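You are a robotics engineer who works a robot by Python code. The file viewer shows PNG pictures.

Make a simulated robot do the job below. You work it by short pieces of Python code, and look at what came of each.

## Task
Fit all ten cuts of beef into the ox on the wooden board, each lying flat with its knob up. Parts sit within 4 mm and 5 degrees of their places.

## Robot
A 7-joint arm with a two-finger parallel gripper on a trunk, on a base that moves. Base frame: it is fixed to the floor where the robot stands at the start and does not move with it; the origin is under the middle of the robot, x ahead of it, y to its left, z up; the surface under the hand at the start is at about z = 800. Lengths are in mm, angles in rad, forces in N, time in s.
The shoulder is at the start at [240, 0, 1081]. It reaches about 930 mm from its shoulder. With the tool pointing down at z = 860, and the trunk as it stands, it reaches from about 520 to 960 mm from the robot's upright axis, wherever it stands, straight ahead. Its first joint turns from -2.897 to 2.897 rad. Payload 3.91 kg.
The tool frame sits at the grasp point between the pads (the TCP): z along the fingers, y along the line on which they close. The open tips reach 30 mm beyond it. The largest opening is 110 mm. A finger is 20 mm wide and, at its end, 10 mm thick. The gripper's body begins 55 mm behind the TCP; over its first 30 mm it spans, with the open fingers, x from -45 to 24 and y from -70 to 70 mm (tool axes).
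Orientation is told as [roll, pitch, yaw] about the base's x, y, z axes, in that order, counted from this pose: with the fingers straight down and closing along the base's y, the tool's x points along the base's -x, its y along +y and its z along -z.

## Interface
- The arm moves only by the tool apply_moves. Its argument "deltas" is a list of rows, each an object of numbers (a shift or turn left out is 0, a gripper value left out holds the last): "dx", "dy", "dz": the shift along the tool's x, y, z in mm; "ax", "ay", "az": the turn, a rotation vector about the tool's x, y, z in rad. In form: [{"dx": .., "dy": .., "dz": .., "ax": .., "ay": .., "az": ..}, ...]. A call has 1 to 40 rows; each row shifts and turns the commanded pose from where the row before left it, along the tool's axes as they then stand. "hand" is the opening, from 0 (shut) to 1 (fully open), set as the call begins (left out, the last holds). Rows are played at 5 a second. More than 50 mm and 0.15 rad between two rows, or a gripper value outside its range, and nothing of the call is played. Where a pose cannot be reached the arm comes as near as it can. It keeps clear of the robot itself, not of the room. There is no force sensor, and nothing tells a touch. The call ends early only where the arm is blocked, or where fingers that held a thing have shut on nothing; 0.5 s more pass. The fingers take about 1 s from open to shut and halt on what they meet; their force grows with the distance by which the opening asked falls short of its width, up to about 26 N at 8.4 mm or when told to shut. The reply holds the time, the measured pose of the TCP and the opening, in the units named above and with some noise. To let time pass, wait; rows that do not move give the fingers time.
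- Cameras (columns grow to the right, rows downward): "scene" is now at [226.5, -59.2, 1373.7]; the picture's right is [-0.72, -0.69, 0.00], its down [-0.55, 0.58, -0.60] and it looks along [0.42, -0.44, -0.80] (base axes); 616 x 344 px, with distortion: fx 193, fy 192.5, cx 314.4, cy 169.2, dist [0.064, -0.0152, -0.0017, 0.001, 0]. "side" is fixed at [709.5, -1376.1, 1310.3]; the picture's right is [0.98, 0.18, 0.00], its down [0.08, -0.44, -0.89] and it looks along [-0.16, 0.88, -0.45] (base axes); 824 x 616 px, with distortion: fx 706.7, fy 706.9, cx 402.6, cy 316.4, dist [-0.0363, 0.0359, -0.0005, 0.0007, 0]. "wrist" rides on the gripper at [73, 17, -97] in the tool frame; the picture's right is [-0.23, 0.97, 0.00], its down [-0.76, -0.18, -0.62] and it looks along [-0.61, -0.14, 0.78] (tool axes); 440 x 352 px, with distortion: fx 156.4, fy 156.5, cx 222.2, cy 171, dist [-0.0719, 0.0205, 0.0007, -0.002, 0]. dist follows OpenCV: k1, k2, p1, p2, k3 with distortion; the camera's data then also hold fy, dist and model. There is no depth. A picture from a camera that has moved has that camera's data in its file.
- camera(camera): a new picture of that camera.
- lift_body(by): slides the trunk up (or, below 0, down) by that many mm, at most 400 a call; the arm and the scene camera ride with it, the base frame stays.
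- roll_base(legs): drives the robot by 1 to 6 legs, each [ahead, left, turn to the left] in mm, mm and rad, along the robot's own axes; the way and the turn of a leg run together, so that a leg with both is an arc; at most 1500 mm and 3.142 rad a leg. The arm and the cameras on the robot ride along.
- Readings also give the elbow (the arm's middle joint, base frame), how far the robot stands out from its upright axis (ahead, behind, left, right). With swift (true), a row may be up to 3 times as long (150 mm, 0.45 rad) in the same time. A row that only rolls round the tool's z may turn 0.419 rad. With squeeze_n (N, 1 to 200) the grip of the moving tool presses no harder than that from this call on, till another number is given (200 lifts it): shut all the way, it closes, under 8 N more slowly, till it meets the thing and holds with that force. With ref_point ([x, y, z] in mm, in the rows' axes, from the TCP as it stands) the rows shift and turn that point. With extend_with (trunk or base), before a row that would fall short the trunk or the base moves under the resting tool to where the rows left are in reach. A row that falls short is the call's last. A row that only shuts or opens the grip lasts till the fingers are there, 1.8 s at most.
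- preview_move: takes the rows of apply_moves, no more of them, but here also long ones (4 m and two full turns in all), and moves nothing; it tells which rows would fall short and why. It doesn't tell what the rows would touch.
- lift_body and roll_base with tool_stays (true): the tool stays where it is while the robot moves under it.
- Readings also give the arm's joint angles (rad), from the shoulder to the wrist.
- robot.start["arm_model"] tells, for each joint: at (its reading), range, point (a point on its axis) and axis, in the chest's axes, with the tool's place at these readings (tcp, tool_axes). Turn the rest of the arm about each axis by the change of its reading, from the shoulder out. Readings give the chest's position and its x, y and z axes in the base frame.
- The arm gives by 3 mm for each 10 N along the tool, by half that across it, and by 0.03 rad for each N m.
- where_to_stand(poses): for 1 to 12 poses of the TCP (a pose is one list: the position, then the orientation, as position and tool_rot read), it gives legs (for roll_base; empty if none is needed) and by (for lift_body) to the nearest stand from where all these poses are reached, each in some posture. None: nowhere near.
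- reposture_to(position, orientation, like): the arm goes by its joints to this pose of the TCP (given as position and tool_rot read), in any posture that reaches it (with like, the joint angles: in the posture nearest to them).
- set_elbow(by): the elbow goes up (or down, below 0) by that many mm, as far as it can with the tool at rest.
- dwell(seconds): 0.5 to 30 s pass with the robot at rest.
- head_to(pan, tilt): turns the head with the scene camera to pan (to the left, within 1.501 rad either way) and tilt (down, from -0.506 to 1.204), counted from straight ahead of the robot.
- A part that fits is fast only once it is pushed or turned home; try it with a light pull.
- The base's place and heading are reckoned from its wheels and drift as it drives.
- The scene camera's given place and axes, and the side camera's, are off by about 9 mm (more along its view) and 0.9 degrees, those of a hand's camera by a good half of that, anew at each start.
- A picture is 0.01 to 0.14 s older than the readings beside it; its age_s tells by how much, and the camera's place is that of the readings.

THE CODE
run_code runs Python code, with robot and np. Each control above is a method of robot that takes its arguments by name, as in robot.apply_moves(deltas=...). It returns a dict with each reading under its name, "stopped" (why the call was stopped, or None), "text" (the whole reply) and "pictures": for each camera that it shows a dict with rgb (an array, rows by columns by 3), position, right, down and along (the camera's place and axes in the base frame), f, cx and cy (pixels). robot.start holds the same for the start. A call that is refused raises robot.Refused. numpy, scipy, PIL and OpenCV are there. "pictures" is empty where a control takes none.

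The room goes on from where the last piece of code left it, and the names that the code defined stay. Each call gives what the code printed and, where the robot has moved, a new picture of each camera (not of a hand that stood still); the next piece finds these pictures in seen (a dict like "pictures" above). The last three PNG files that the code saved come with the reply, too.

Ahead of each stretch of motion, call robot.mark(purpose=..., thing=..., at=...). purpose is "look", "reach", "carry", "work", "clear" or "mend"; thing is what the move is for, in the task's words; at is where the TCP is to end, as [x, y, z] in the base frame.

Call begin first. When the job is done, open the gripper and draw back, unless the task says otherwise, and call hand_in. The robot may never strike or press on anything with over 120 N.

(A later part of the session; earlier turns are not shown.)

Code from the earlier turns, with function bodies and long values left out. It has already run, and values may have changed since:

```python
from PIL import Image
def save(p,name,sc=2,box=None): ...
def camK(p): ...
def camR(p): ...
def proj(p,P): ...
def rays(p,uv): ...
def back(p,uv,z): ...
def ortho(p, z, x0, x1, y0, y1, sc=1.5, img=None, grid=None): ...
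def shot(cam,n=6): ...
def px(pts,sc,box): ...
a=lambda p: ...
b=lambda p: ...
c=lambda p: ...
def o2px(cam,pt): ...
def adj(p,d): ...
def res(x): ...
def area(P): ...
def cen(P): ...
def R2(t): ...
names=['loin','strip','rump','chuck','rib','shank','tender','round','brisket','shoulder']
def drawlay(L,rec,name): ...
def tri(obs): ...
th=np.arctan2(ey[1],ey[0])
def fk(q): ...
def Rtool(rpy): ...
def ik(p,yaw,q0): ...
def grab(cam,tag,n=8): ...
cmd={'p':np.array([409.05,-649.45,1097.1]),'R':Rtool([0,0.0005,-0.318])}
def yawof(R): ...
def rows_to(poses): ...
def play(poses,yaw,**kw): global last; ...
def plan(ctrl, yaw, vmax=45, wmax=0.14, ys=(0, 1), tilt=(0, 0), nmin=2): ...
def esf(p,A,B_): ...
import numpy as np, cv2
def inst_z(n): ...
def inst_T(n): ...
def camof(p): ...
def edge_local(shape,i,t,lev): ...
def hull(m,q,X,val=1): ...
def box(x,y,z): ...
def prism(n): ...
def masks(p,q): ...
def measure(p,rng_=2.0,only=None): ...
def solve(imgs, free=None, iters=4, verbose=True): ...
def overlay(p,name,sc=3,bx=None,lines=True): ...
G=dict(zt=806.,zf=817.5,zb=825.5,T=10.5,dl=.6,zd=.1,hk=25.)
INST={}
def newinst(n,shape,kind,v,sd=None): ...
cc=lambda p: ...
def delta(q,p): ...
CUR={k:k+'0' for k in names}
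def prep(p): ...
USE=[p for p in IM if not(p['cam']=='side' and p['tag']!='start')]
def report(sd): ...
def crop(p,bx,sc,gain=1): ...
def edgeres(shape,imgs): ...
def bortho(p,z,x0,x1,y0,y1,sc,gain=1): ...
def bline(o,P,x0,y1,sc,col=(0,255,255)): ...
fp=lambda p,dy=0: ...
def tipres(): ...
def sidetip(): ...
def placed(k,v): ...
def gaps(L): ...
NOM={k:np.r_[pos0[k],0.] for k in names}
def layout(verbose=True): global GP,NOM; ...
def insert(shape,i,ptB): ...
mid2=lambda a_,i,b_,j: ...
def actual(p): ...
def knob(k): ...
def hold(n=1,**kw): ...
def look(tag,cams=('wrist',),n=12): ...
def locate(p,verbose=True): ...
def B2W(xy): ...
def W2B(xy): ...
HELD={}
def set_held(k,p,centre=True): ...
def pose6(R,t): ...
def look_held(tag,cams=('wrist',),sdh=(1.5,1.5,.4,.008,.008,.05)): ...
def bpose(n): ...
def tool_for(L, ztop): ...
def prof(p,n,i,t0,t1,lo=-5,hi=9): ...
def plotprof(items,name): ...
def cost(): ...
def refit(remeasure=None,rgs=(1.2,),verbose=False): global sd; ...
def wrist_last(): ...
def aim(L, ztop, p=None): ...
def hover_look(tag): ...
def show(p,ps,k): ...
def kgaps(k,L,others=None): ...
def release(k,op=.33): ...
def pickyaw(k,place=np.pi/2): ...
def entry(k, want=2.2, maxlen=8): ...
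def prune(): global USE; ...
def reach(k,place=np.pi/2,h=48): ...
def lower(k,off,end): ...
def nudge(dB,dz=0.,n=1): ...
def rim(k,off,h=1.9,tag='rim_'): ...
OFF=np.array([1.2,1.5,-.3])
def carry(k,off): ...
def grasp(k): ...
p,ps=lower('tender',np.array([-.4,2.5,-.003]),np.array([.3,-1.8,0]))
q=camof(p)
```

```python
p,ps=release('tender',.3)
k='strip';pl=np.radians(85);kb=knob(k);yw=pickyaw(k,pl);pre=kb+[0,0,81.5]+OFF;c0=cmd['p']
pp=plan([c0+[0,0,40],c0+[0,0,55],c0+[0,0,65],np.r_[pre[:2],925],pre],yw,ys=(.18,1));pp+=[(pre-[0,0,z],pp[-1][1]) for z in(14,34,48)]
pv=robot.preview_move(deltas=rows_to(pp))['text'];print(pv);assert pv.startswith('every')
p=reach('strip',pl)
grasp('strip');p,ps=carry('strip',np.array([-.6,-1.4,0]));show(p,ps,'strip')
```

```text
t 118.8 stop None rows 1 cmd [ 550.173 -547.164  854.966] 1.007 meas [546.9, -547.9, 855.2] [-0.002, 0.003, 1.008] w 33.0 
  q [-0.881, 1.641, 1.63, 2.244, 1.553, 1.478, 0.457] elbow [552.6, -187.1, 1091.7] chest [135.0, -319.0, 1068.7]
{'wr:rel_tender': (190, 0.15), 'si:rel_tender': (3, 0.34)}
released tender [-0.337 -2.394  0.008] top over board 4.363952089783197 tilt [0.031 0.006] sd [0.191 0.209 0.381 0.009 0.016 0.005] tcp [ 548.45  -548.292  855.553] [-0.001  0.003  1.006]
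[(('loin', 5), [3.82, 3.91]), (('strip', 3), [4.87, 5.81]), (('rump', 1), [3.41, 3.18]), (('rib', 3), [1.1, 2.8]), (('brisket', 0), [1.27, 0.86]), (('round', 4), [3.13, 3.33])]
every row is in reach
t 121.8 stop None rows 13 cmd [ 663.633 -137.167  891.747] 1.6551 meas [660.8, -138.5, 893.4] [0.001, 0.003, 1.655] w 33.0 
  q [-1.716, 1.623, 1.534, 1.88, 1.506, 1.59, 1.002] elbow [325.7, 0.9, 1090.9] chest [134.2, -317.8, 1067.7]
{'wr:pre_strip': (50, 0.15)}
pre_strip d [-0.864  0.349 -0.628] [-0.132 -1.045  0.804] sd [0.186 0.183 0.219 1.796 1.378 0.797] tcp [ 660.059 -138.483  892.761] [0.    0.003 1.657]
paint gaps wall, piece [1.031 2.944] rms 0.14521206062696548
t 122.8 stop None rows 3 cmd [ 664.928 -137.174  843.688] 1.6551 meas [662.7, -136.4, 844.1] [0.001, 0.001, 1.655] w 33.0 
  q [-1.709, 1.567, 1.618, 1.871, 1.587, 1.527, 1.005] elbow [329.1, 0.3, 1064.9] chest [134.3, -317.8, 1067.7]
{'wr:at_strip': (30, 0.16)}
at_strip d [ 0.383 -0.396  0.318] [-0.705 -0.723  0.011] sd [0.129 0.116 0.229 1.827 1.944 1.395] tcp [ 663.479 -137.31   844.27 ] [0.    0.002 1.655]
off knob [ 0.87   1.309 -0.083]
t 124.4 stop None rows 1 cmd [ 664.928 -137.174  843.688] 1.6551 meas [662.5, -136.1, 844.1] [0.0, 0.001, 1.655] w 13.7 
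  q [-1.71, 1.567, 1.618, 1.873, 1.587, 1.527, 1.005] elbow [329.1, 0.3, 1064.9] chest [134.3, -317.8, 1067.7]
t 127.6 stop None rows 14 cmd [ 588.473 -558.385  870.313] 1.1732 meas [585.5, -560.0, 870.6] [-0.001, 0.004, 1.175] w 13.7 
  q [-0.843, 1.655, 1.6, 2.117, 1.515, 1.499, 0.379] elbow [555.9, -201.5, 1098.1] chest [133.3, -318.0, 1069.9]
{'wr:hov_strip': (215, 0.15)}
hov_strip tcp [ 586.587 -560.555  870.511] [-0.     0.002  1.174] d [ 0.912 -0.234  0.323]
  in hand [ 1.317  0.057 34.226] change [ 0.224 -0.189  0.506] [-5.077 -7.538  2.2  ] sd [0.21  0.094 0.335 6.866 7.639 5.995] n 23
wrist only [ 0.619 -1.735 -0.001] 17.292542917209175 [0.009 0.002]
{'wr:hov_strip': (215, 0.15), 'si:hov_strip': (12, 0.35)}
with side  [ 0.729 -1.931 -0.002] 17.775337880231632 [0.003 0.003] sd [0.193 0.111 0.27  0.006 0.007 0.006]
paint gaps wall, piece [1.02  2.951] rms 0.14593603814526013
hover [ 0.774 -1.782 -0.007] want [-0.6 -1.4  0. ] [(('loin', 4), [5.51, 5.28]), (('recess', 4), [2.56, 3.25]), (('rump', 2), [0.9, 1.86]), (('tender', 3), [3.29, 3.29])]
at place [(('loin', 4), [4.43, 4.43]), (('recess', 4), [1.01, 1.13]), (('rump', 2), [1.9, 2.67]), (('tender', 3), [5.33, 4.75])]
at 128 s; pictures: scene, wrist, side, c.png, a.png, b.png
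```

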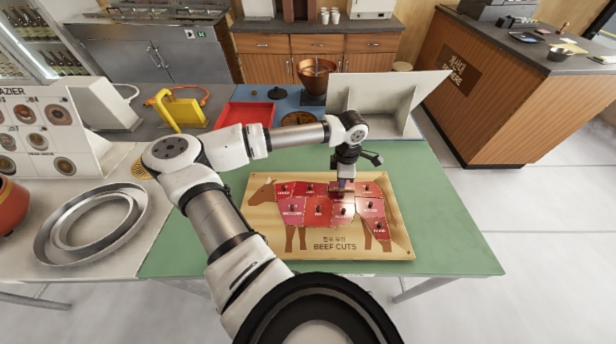

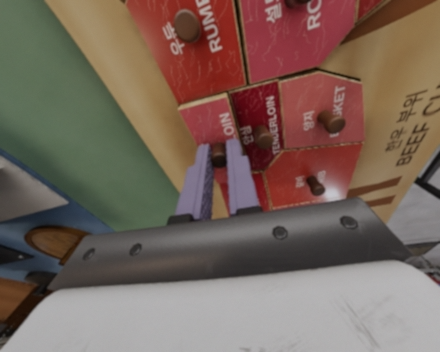

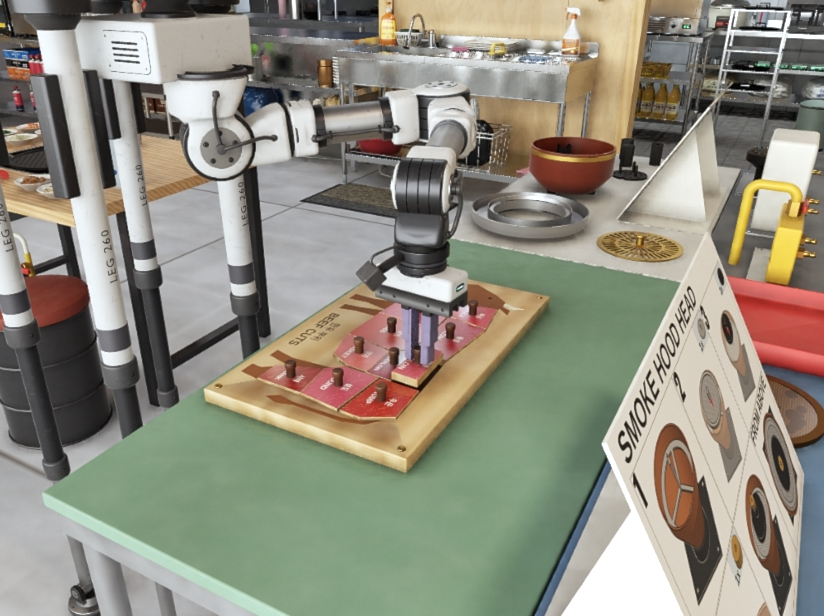

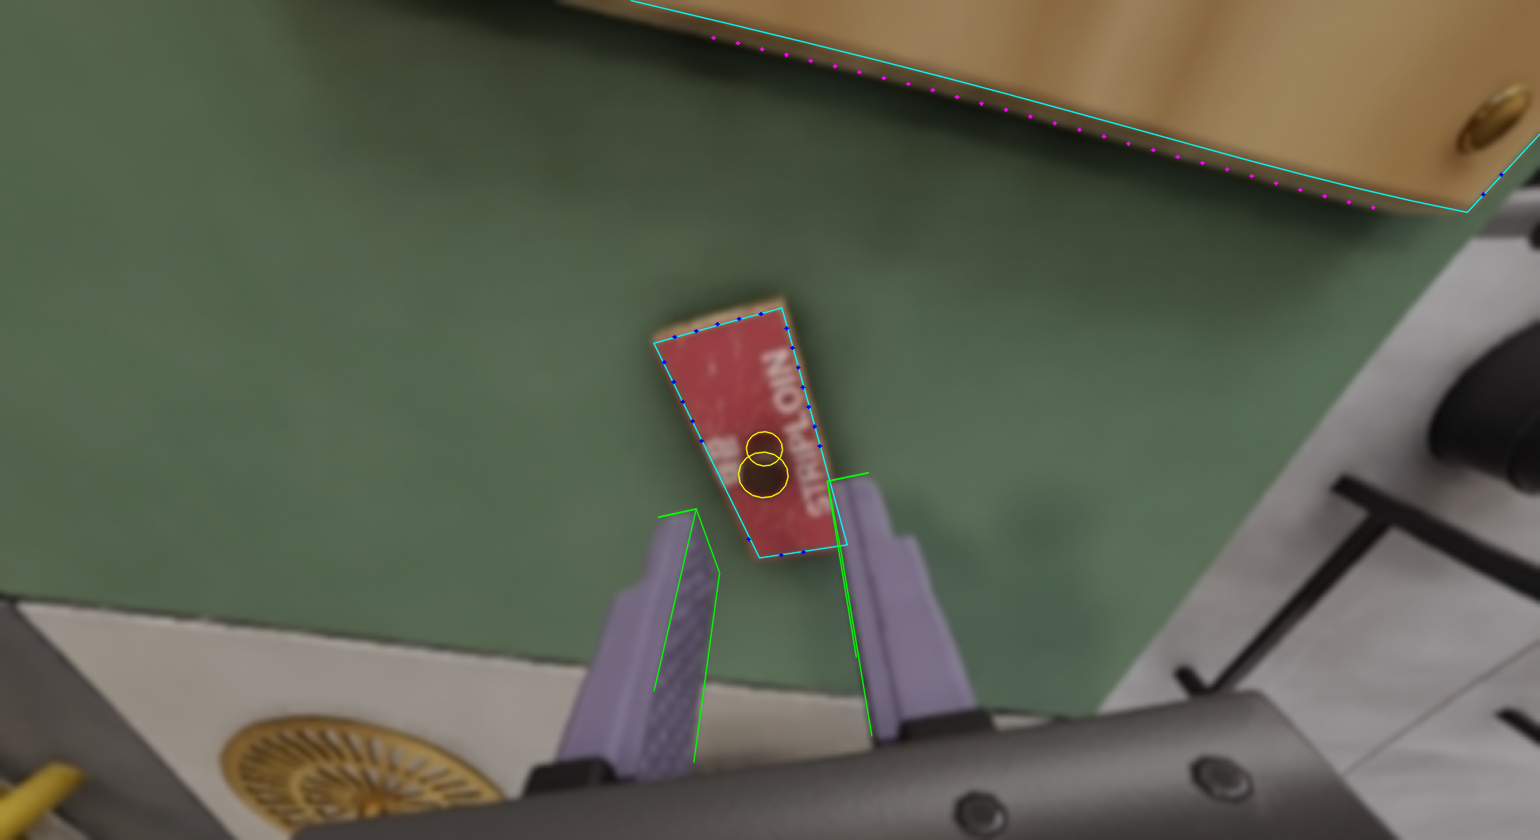

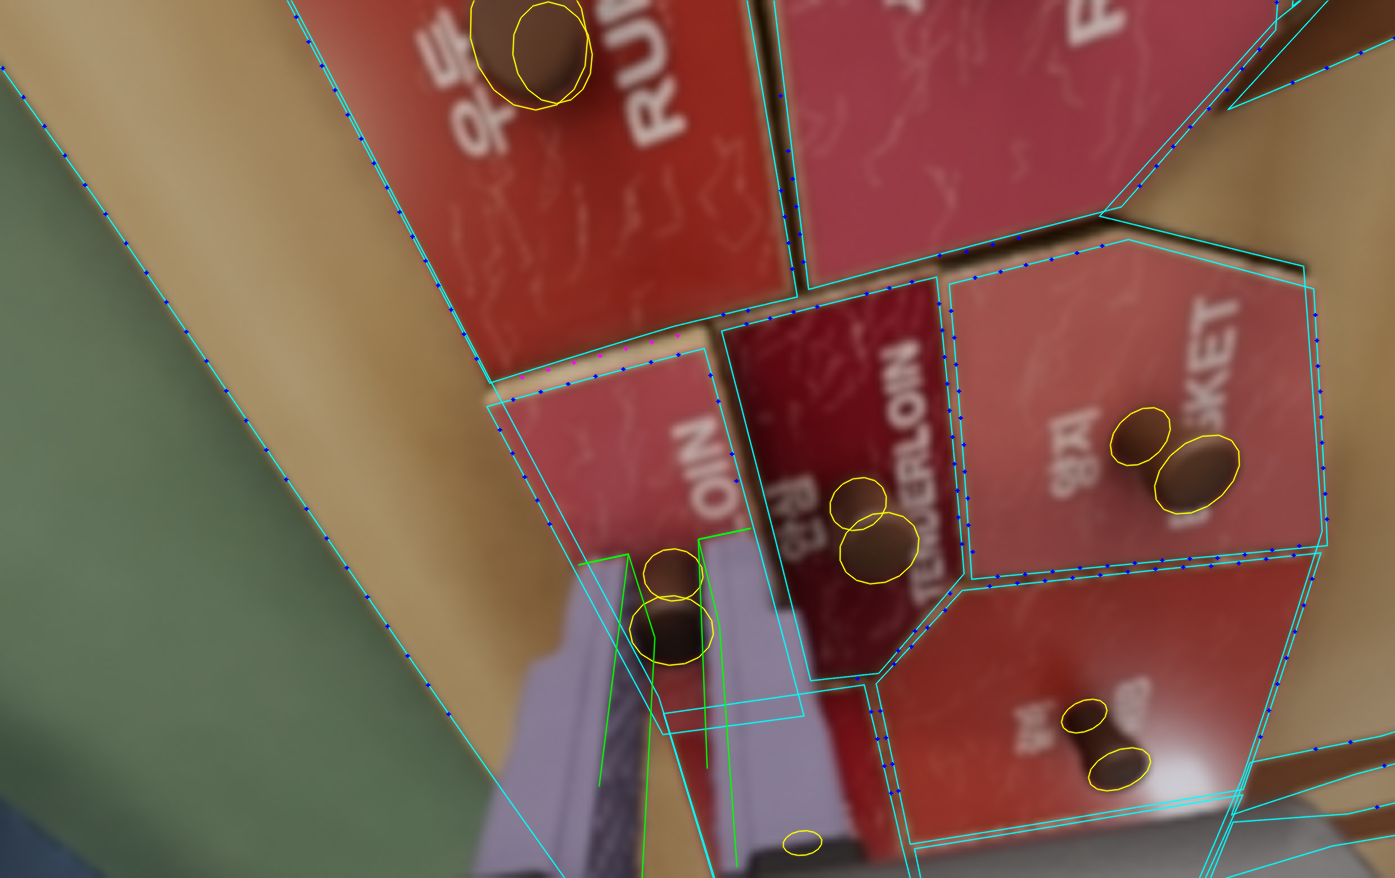

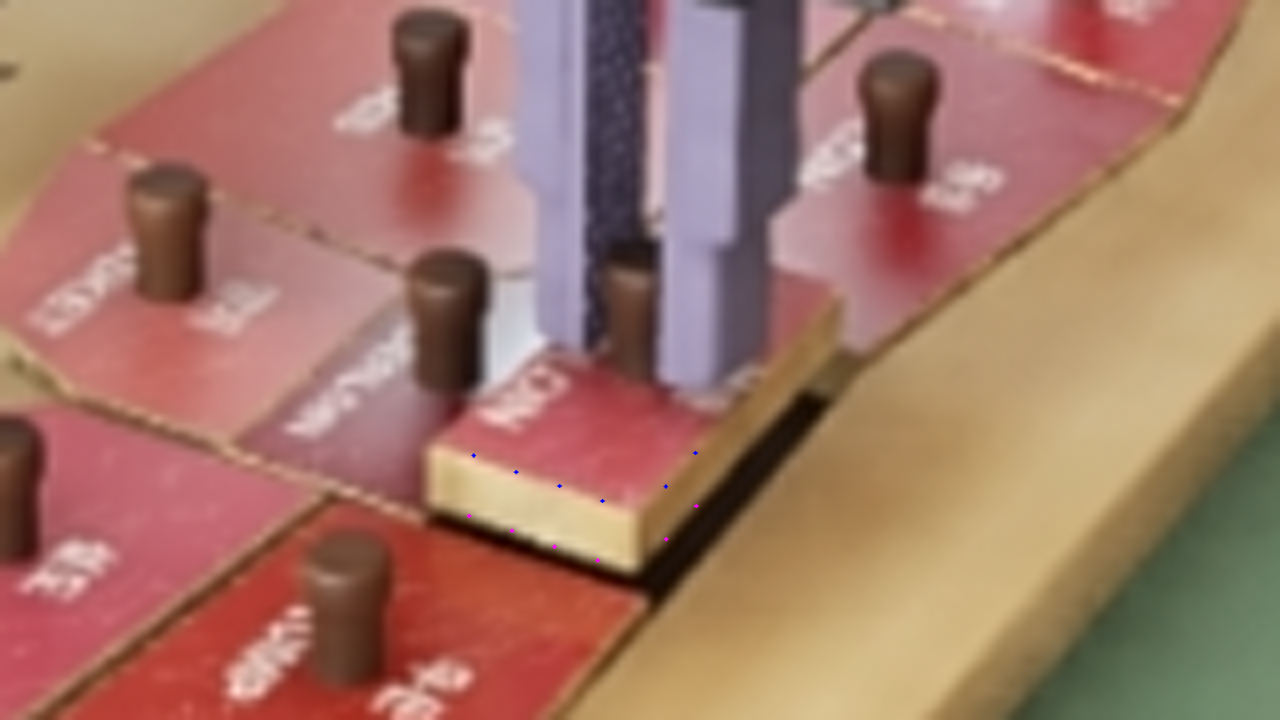

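```python
p,ps=rim('strip',np.array([-.9,-1.4,-.002]),h=4.6);show(p,ps,'strip')
```

```text
z 867.3909726639299 867.6902593781365
t 128.3 stop None rows 3 cmd [ 589.238 -556.84   867.69 ] 1.1781 meas [588.0, -557.8, 868.3] [-0.001, 0.004, 1.175] w 13.7 
  q [-0.848, 1.651, 1.606, 2.117, 1.52, 1.497, 0.382] elbow [558.2, -197.0, 1096.5] chest [133.3, -318.0, 1069.9]
{'wr:rim_strip': (204, 0.12)}
rim_strip tcp [ 587.552 -558.445  867.938] [-0.     0.002  1.175] d [-0.121  0.076 -0.324]
  in hand [ 1.108  0.013 34.046] change [-0.094 -0.137  0.332] [-3.776 -3.533 -0.299] sd [0.223 0.115 0.336 6.896 7.655 6.608] n 23
wrist only [-1.621 -1.29  -0.006] 14.892514697132583 [0.007 0.005]
{'wr:rim_strip': (204, 0.12), 'si:rim_strip': (8, 0.6)}
with side  [-1.581 -1.363 -0.006] 15.06836599901817 [0.005 0.006] sd [0.214 0.131 0.303 0.007 0.008 0.007]
[(('loin', 4), [3.11, 2.91]), (('recess', 4), [2.06, 2.66]), (('rump', 2), [3.29, 4.23]), (('tender', 3), [3.71, 3.62])]
at 128 s; pictures: scene, wrist, side, a.png, b.png
```

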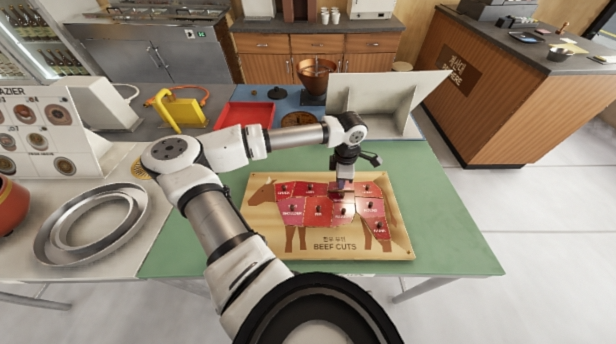

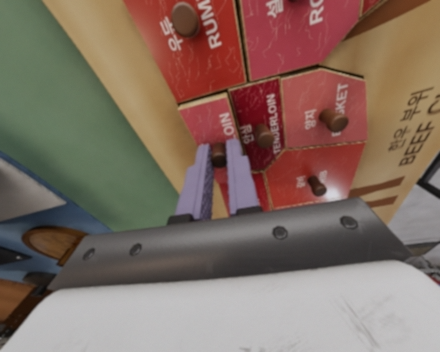

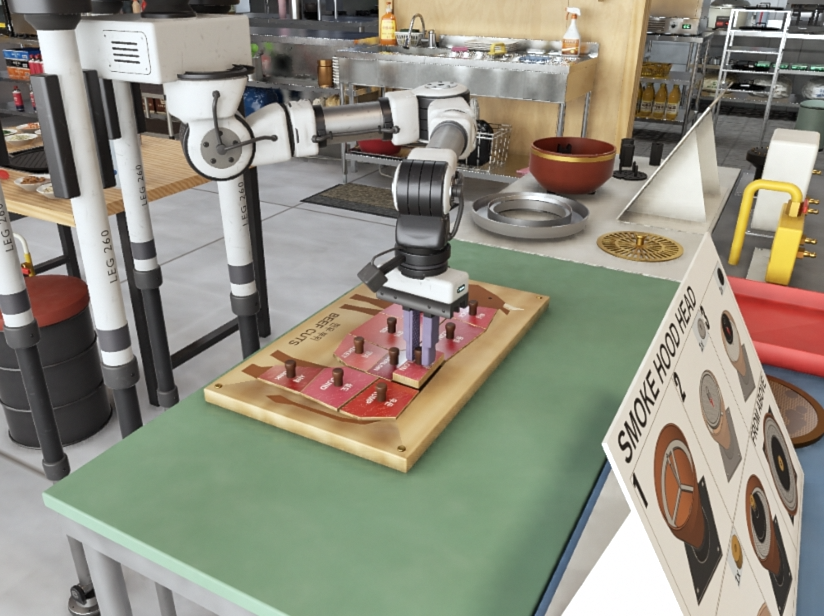

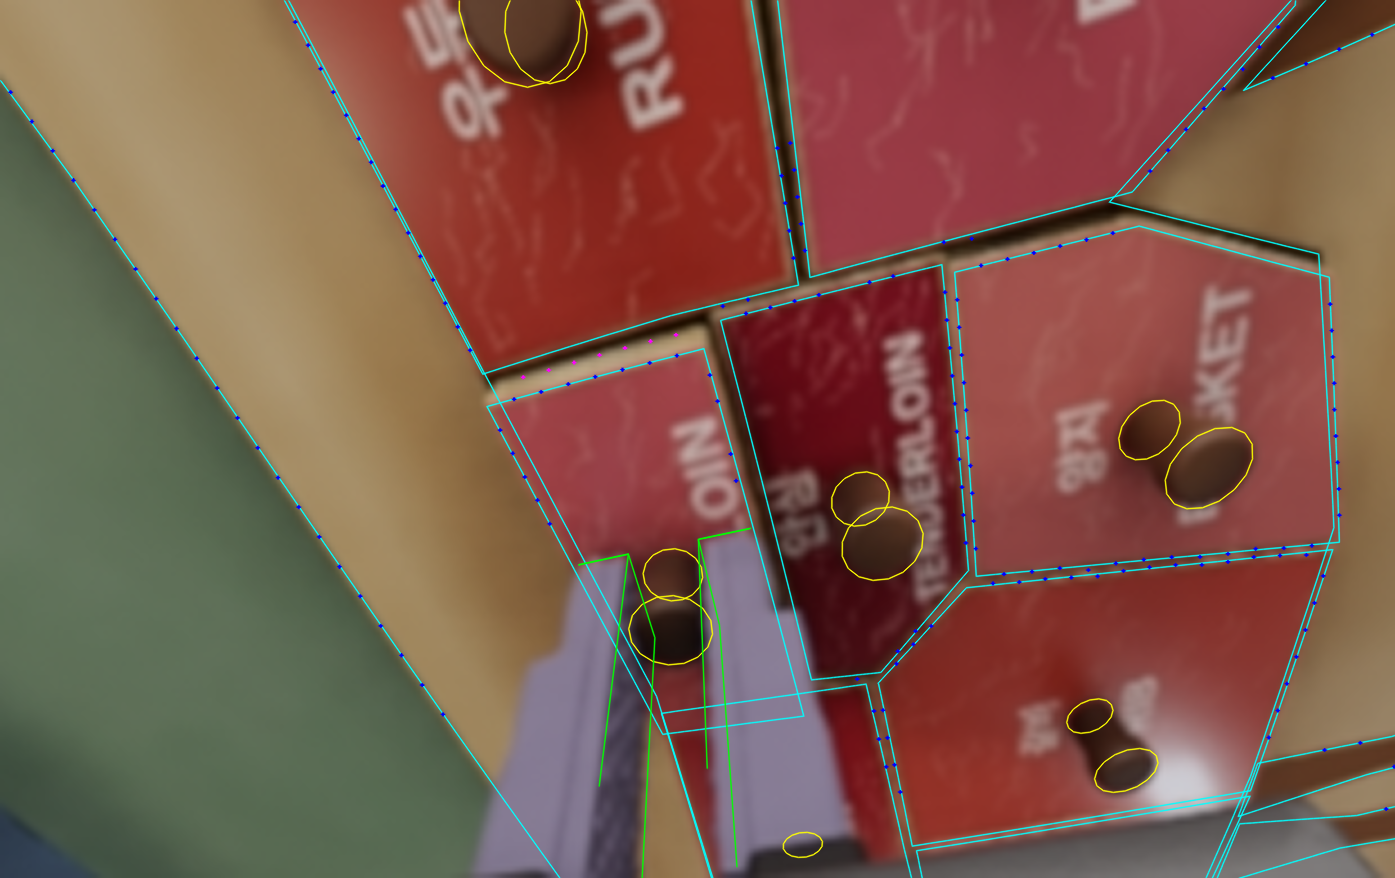

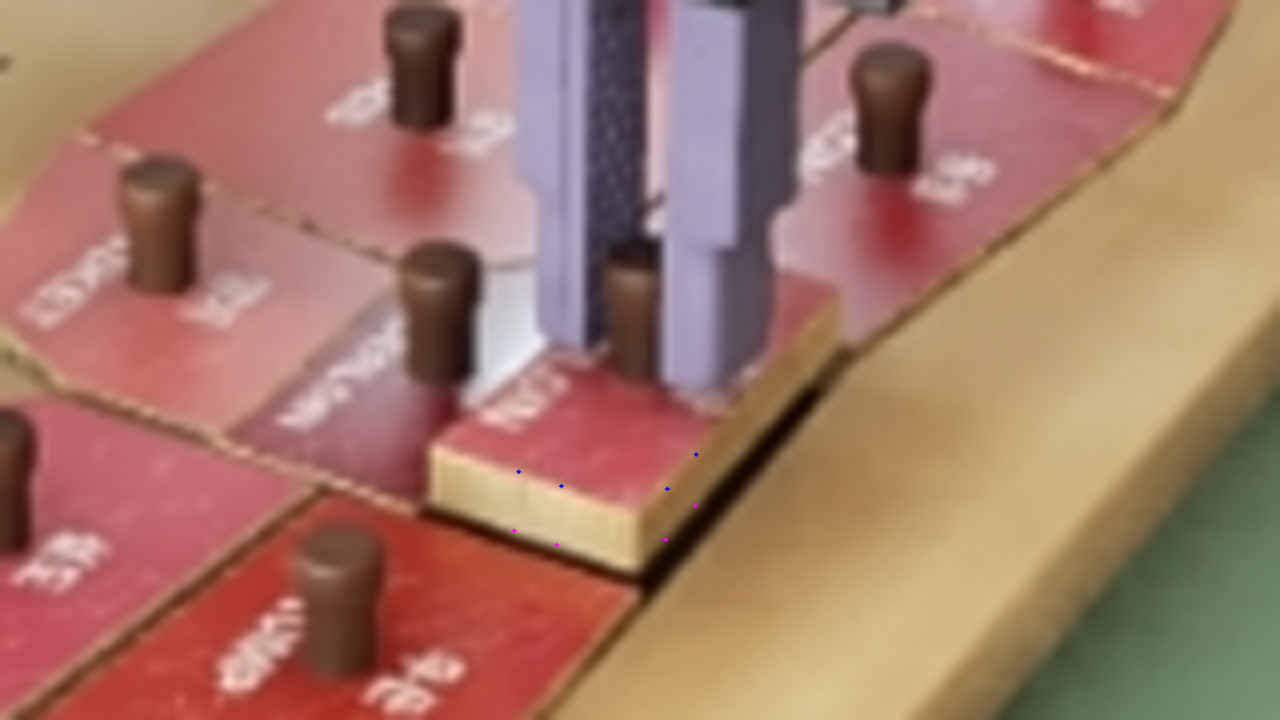

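```python
p,ps=lower('strip',np.array([-1.1,-1.4,-.003]),np.array([-.6,-.9,-.002]));show(p,ps,'strip')
q=camof(p);print('by hand',W2B(q['Rw']@HELD['t']+q['tcp'])-NOM['strip'][:2])
```

```text
z 856.1183001235779 856.0731924667712
t 129.6 stop None rows 6 cmd [ 589.166 -557.739  855.473] 1.1819 meas [586.2, -558.4, 855.8] [-0.003, 0.001, 1.183] w 14.0 
  q [-0.845, 1.639, 1.632, 2.117, 1.546, 1.482, 0.37] elbow [557.6, -197.8, 1090.6] chest [133.2, -317.9, 1070.0]
{'wr:home_strip': (189, 0.11)}
home_strip tcp [ 587.304 -558.921  856.079] [-0.002  0.001  1.184] d [ 0.674 -0.102 -0.008]
  in hand [ 2.307 -0.543 33.858] change [ 1.153 -0.621 -0.019] [ 1.433 -1.256 -6.395] sd [0.295 0.213 0.365 7.684 7.881 9.498] n 14
wrist only [ 0.117 -0.863  0.01 ] 3.22208323060147 [0.006 0.003]
{'wr:home_strip': (189, 0.1), 'si:home_strip': (1, 0.79)}
with side  [ 0.144 -0.932  0.009] 3.4042324540087066 [0.004 0.005] sd [0.291 0.221 0.336 0.008 0.008 0.009]
[(('loin', 4), [4.6, 4.91]), (('recess', 4), [2.3, 1.68]), (('rump', 2), [1.91, 2.36]), (('tender', 3), [4.75, 3.43])]
by hand [-1.1   -1.403]
at 130 s; pictures: scene, wrist, side, a.png, b.png
```

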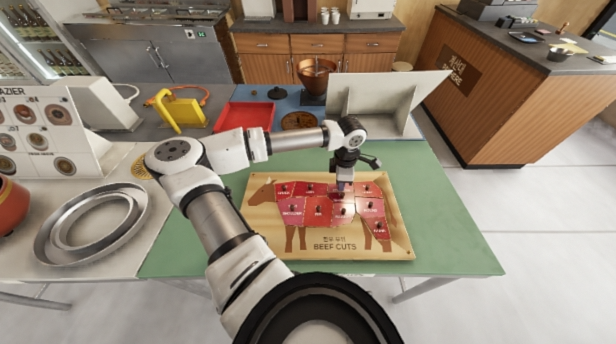

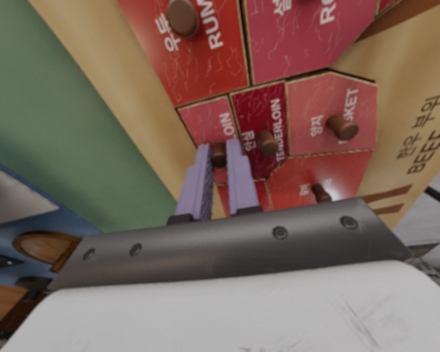

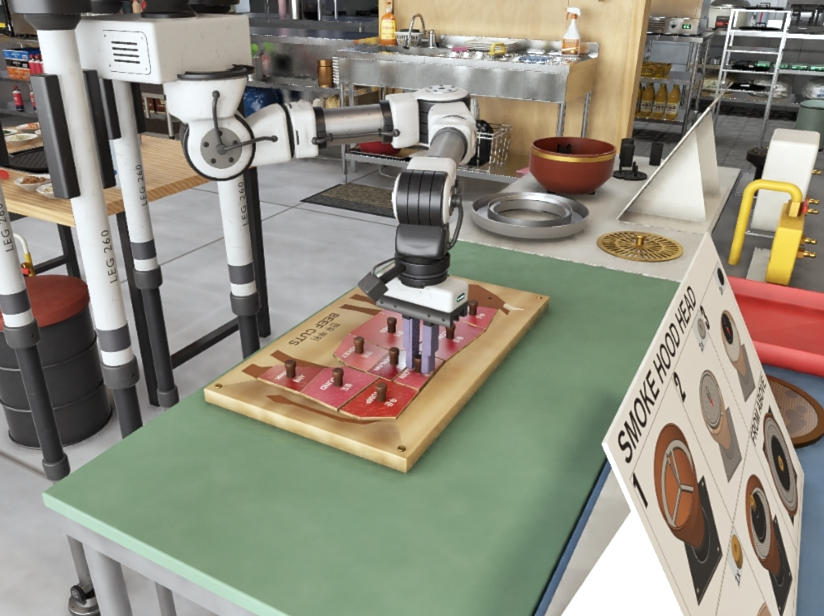

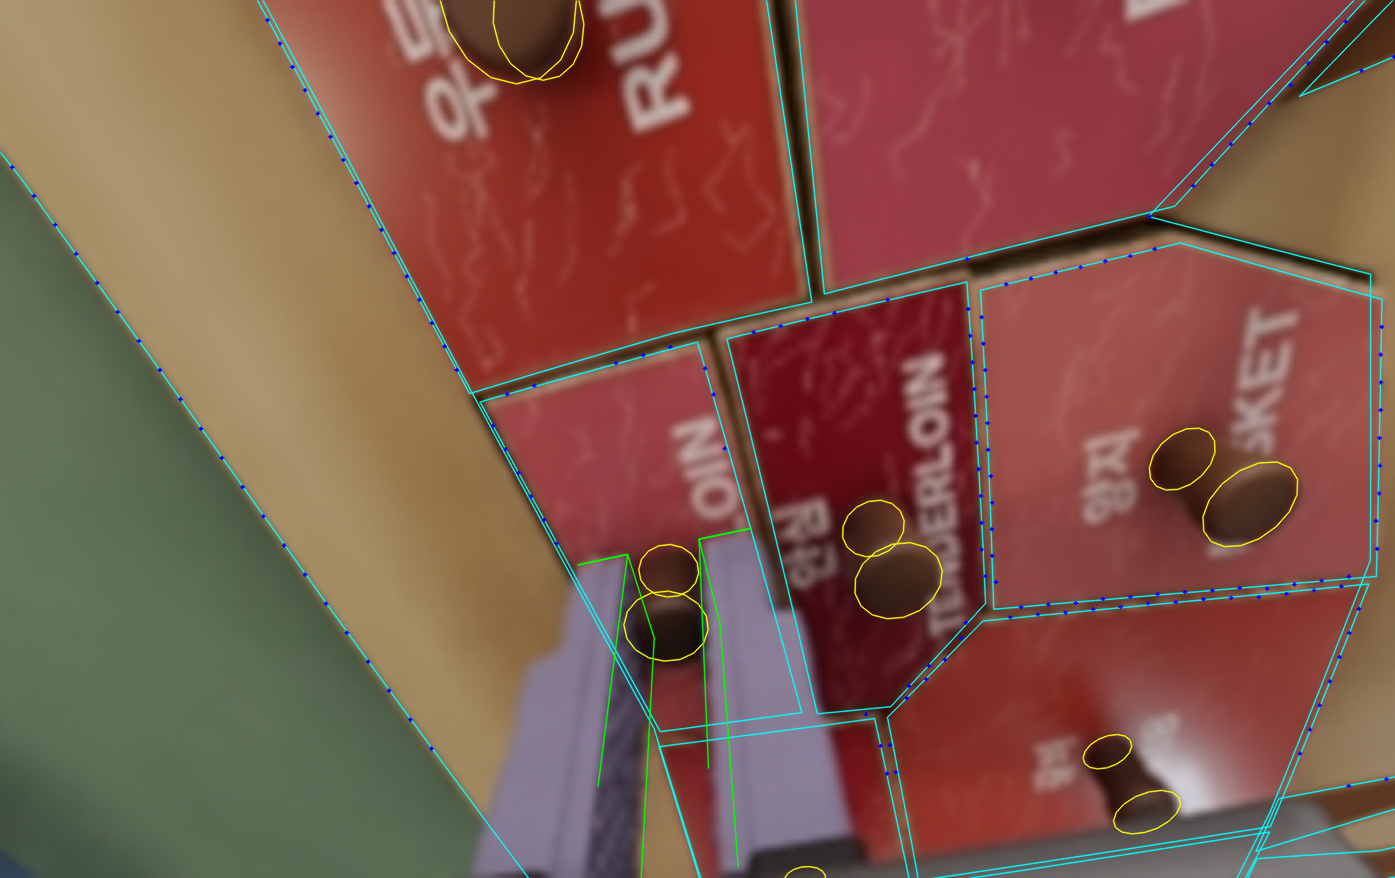

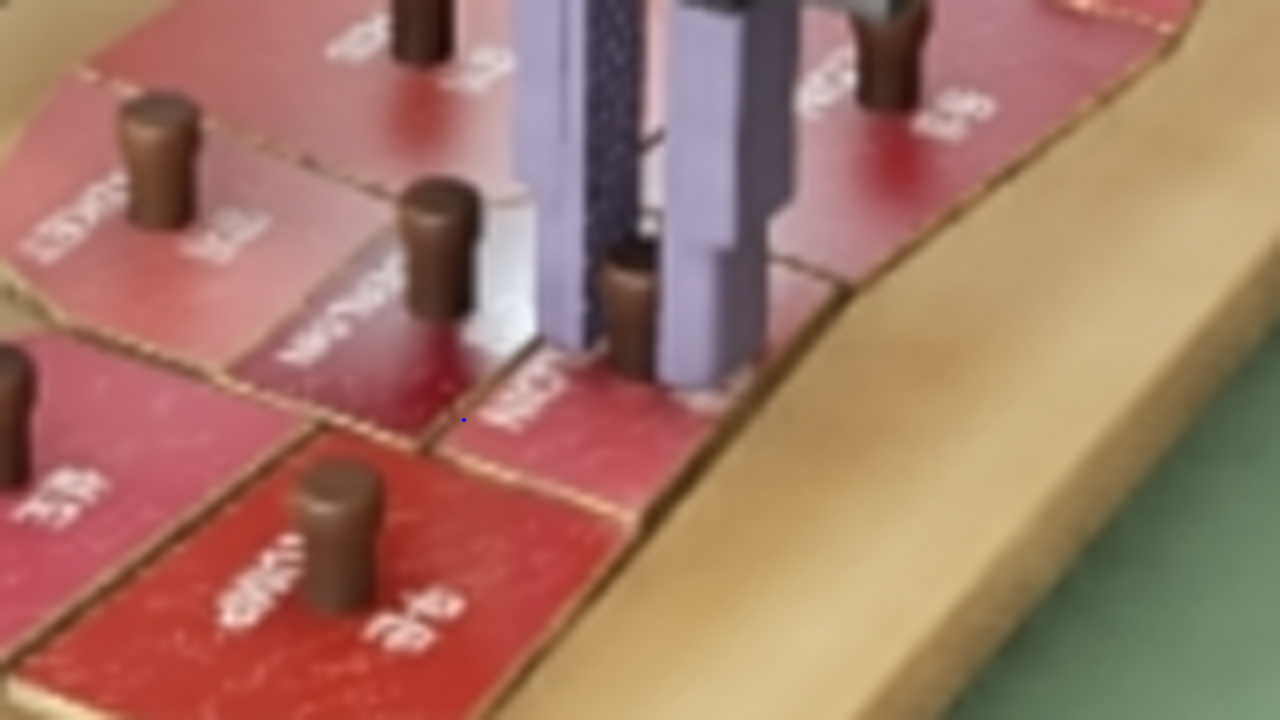

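```python
q=camof(wrist_last());INST[CUR['strip']]['v'][:]=pose6(q['Rw']@HELD['R'],q['Rw']@HELD['t']+q['tcp'])
p,ps=release('strip',.25)
end=np.r_[B2W([150,30]),1040.]
robot.mark(purpose='clear',thing='ox on the wooden board',at=[float(v) for v in end])
play(plan([cmd['p']+[0,0,45]],cmd['yaw'],vmax=25),cmd['yaw'])
pu,=look('up');locate(pu)
play(plan([cmd['p']+[0,0,60],end],cmd['yaw']),cmd['yaw'],hand=1.)
p,ps=look('end',('wrist','side'),n=16);locate(p)
zt_=G['zb']+3.6;tl=[]
for im,gn in((p,1.35),(ps,1.)):
    o=bortho(im,zt_,-175,230,-115,120,3.6,gn)
    for k in names:
        bline(o,placed(k,NOM[k]),-175,120,3.6)
    tl.append(o)
Image.fromarray(tl[0]).save('a.png');Image.fromarray(tl[1]).save('b.png');save(ps,'c.png',5,(235,280,525,440))
for k in names:
    d=bpose(CUR[k])-NOM[k];print(k,np.round(d[:2],1),round(np.hypot(*d[:2]),1),'mm',round(np.degrees(d[2]),1),'deg')
```

```text
t 130.6 stop None rows 1 cmd [ 589.166 -557.739  855.473] 1.1819 meas [587.6, -557.1, 854.2] [-0.003, 0.001, 1.183] w 27.7 
  q [-0.845, 1.637, 1.634, 2.119, 1.548, 1.48, 0.37] elbow [557.5, -202.1, 1090.4] chest [133.3, -318.0, 1069.9]
{'wr:rel_strip': (191, 0.11), 'si:rel_strip': (5, 0.07)}
released strip [-1.493 -1.743 -0.001] top over board 4.050180970574047 tilt [-0.002 -0.023] sd [0.4   0.307 0.397 0.011 0.023 0.013] tcp [ 587.124 -558.926  854.978] [-0.002  0.001  1.184]
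[(('loin', 4), [3.19, 3.15]), (('recess', 4), [2.62, 2.84]), (('rump', 2), [3.29, 4.07]), (('tender', 3), [3.52, 3.04])]
t 131.6 stop None rows 2 cmd [ 589.166 -557.739  900.473] 1.1819 meas [585.5, -560.2, 901.4] [-0.003, 0.001, 1.183] w 27.7 
  q [-0.848, 1.695, 1.539, 2.114, 1.45, 1.531, 0.375] elbow [556.8, -199.6, 1116.5] chest [133.3, -318.0, 1069.9]
{'wr:up': (226, 0.14)}
up d [ 0.772  0.239 -0.328] [-0.702  1.183  0.639] sd [0.079 0.07  0.068 0.502 0.694 0.379] tcp [ 586.604 -559.969  900.885] [-0.002  0.002  1.184]
t 133.7 stop None rows 5 cmd [ 519.825 -616.489 1040.   ] 1.1819 meas [517.8, -620.0, 1040.7] [0.001, 0.001, 1.183] w 109.7 
  q [-0.675, 1.902, 1.269, 2.054, 1.136, 1.667, 0.188] elbow [557.9, -263.1, 1193.5] chest [133.3, -318.1, 1069.9]
{'wr:end': (181, 0.13)}
end d [0.265 0.    0.638] [0.062 0.601 0.704] sd [0.267 0.21  0.121 0.863 0.979 0.48 ] tcp [ 517.843 -619.626 1040.985] [0.002 0.002 1.184]
loin [-1.3  0.7] 1.4 mm -0.1 deg
strip [-1.5 -1.7] 2.3 mm -0.1 deg
rump [-0.6  0.2] 0.6 mm 1.2 deg
chuck [-0.8  0.4] 0.9 mm 0.1 deg
rib [-1.5  0.8] 1.7 mm -0.1 deg
shank [-0.1 -0.4] 0.4 mm -0.5 deg
tender [-0.3 -2. ] 2.1 mm -0.4 deg
round [-0.1 -1. ] 1.0 mm -0.7 deg
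brisket [-2.4 -0.8] 2.6 mm -0.7 deg
shoulder [-1.1  0.5] 1.2 mm -0.2 deg
at 134 s; pictures: scene, wrist, side, a.png, b.png, c.png
```

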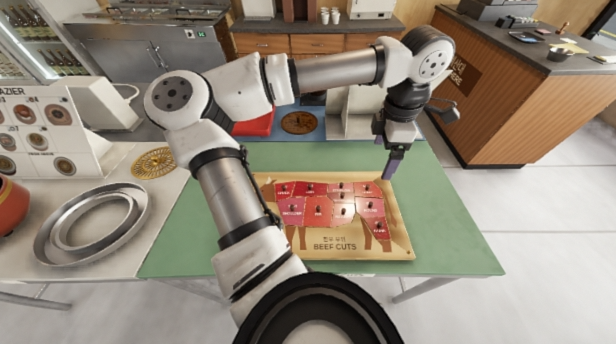

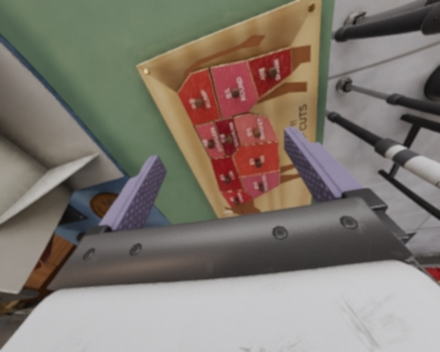

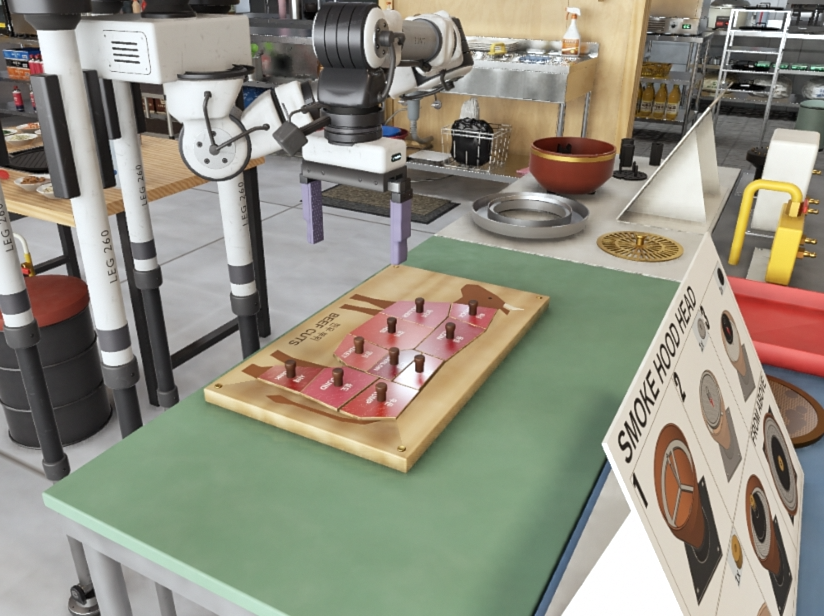

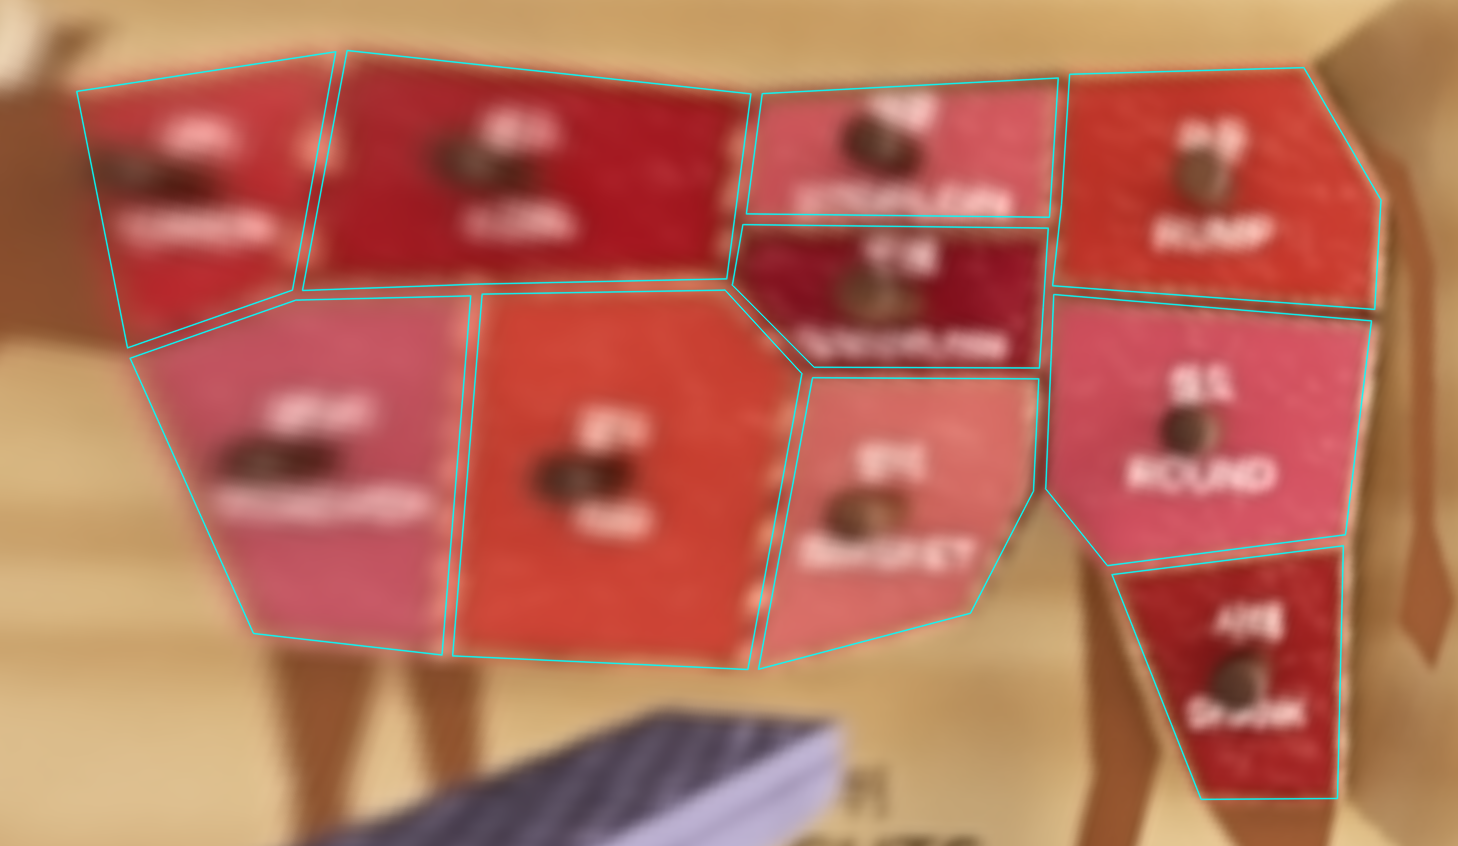

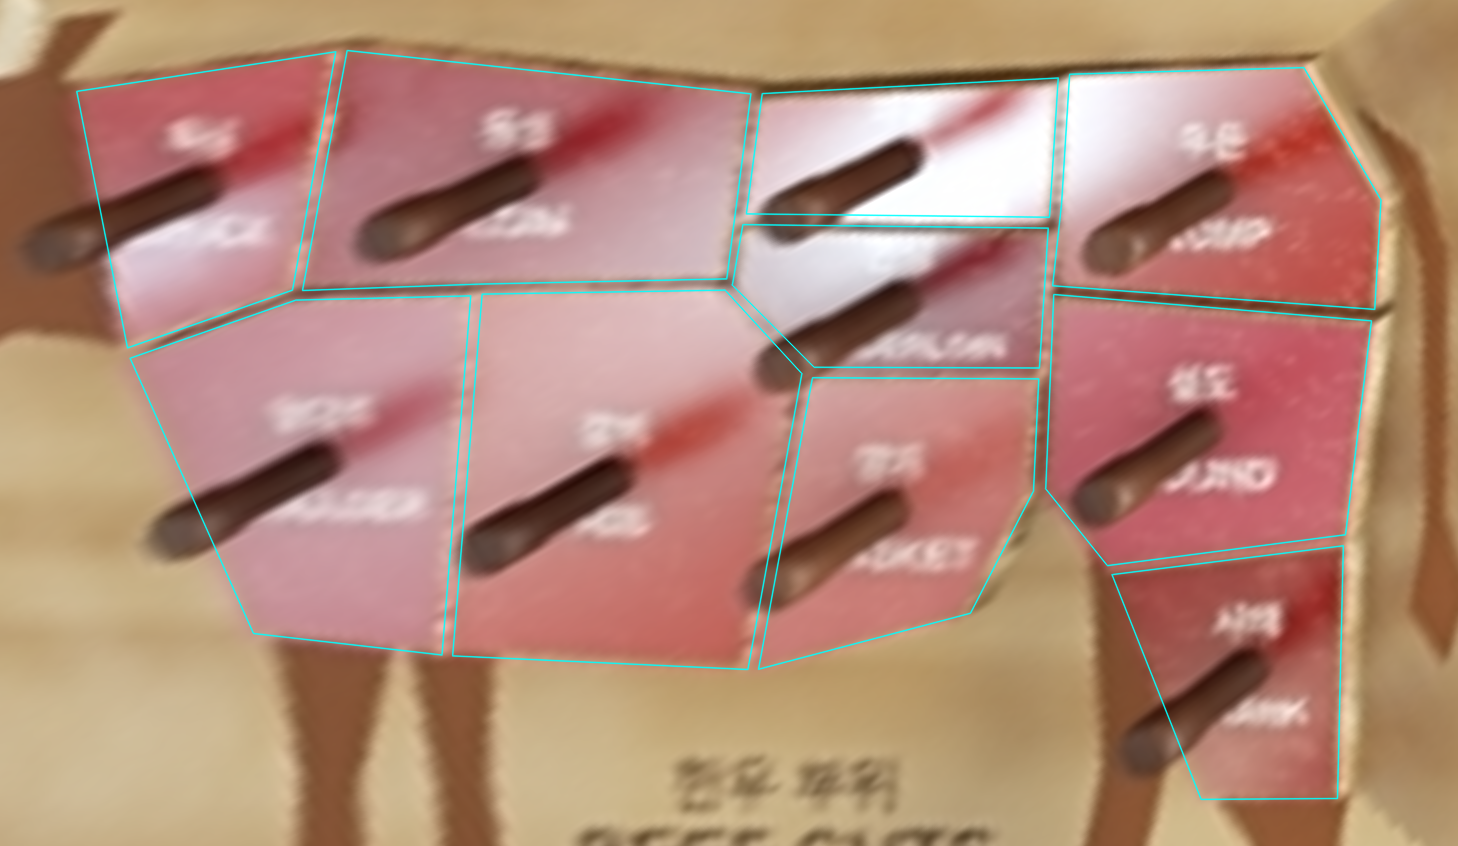

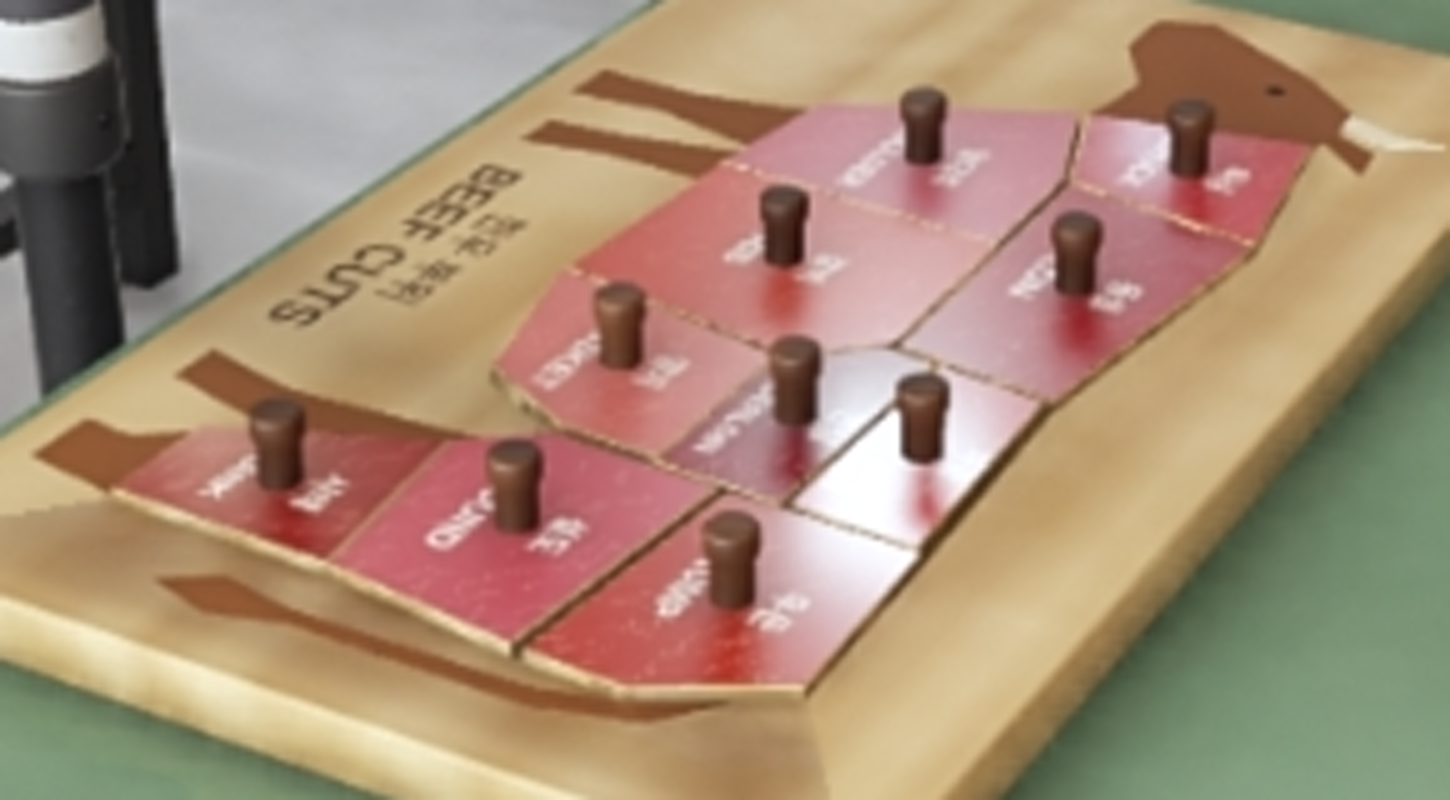

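Request:
hand_in()

```text
Handed in.
```

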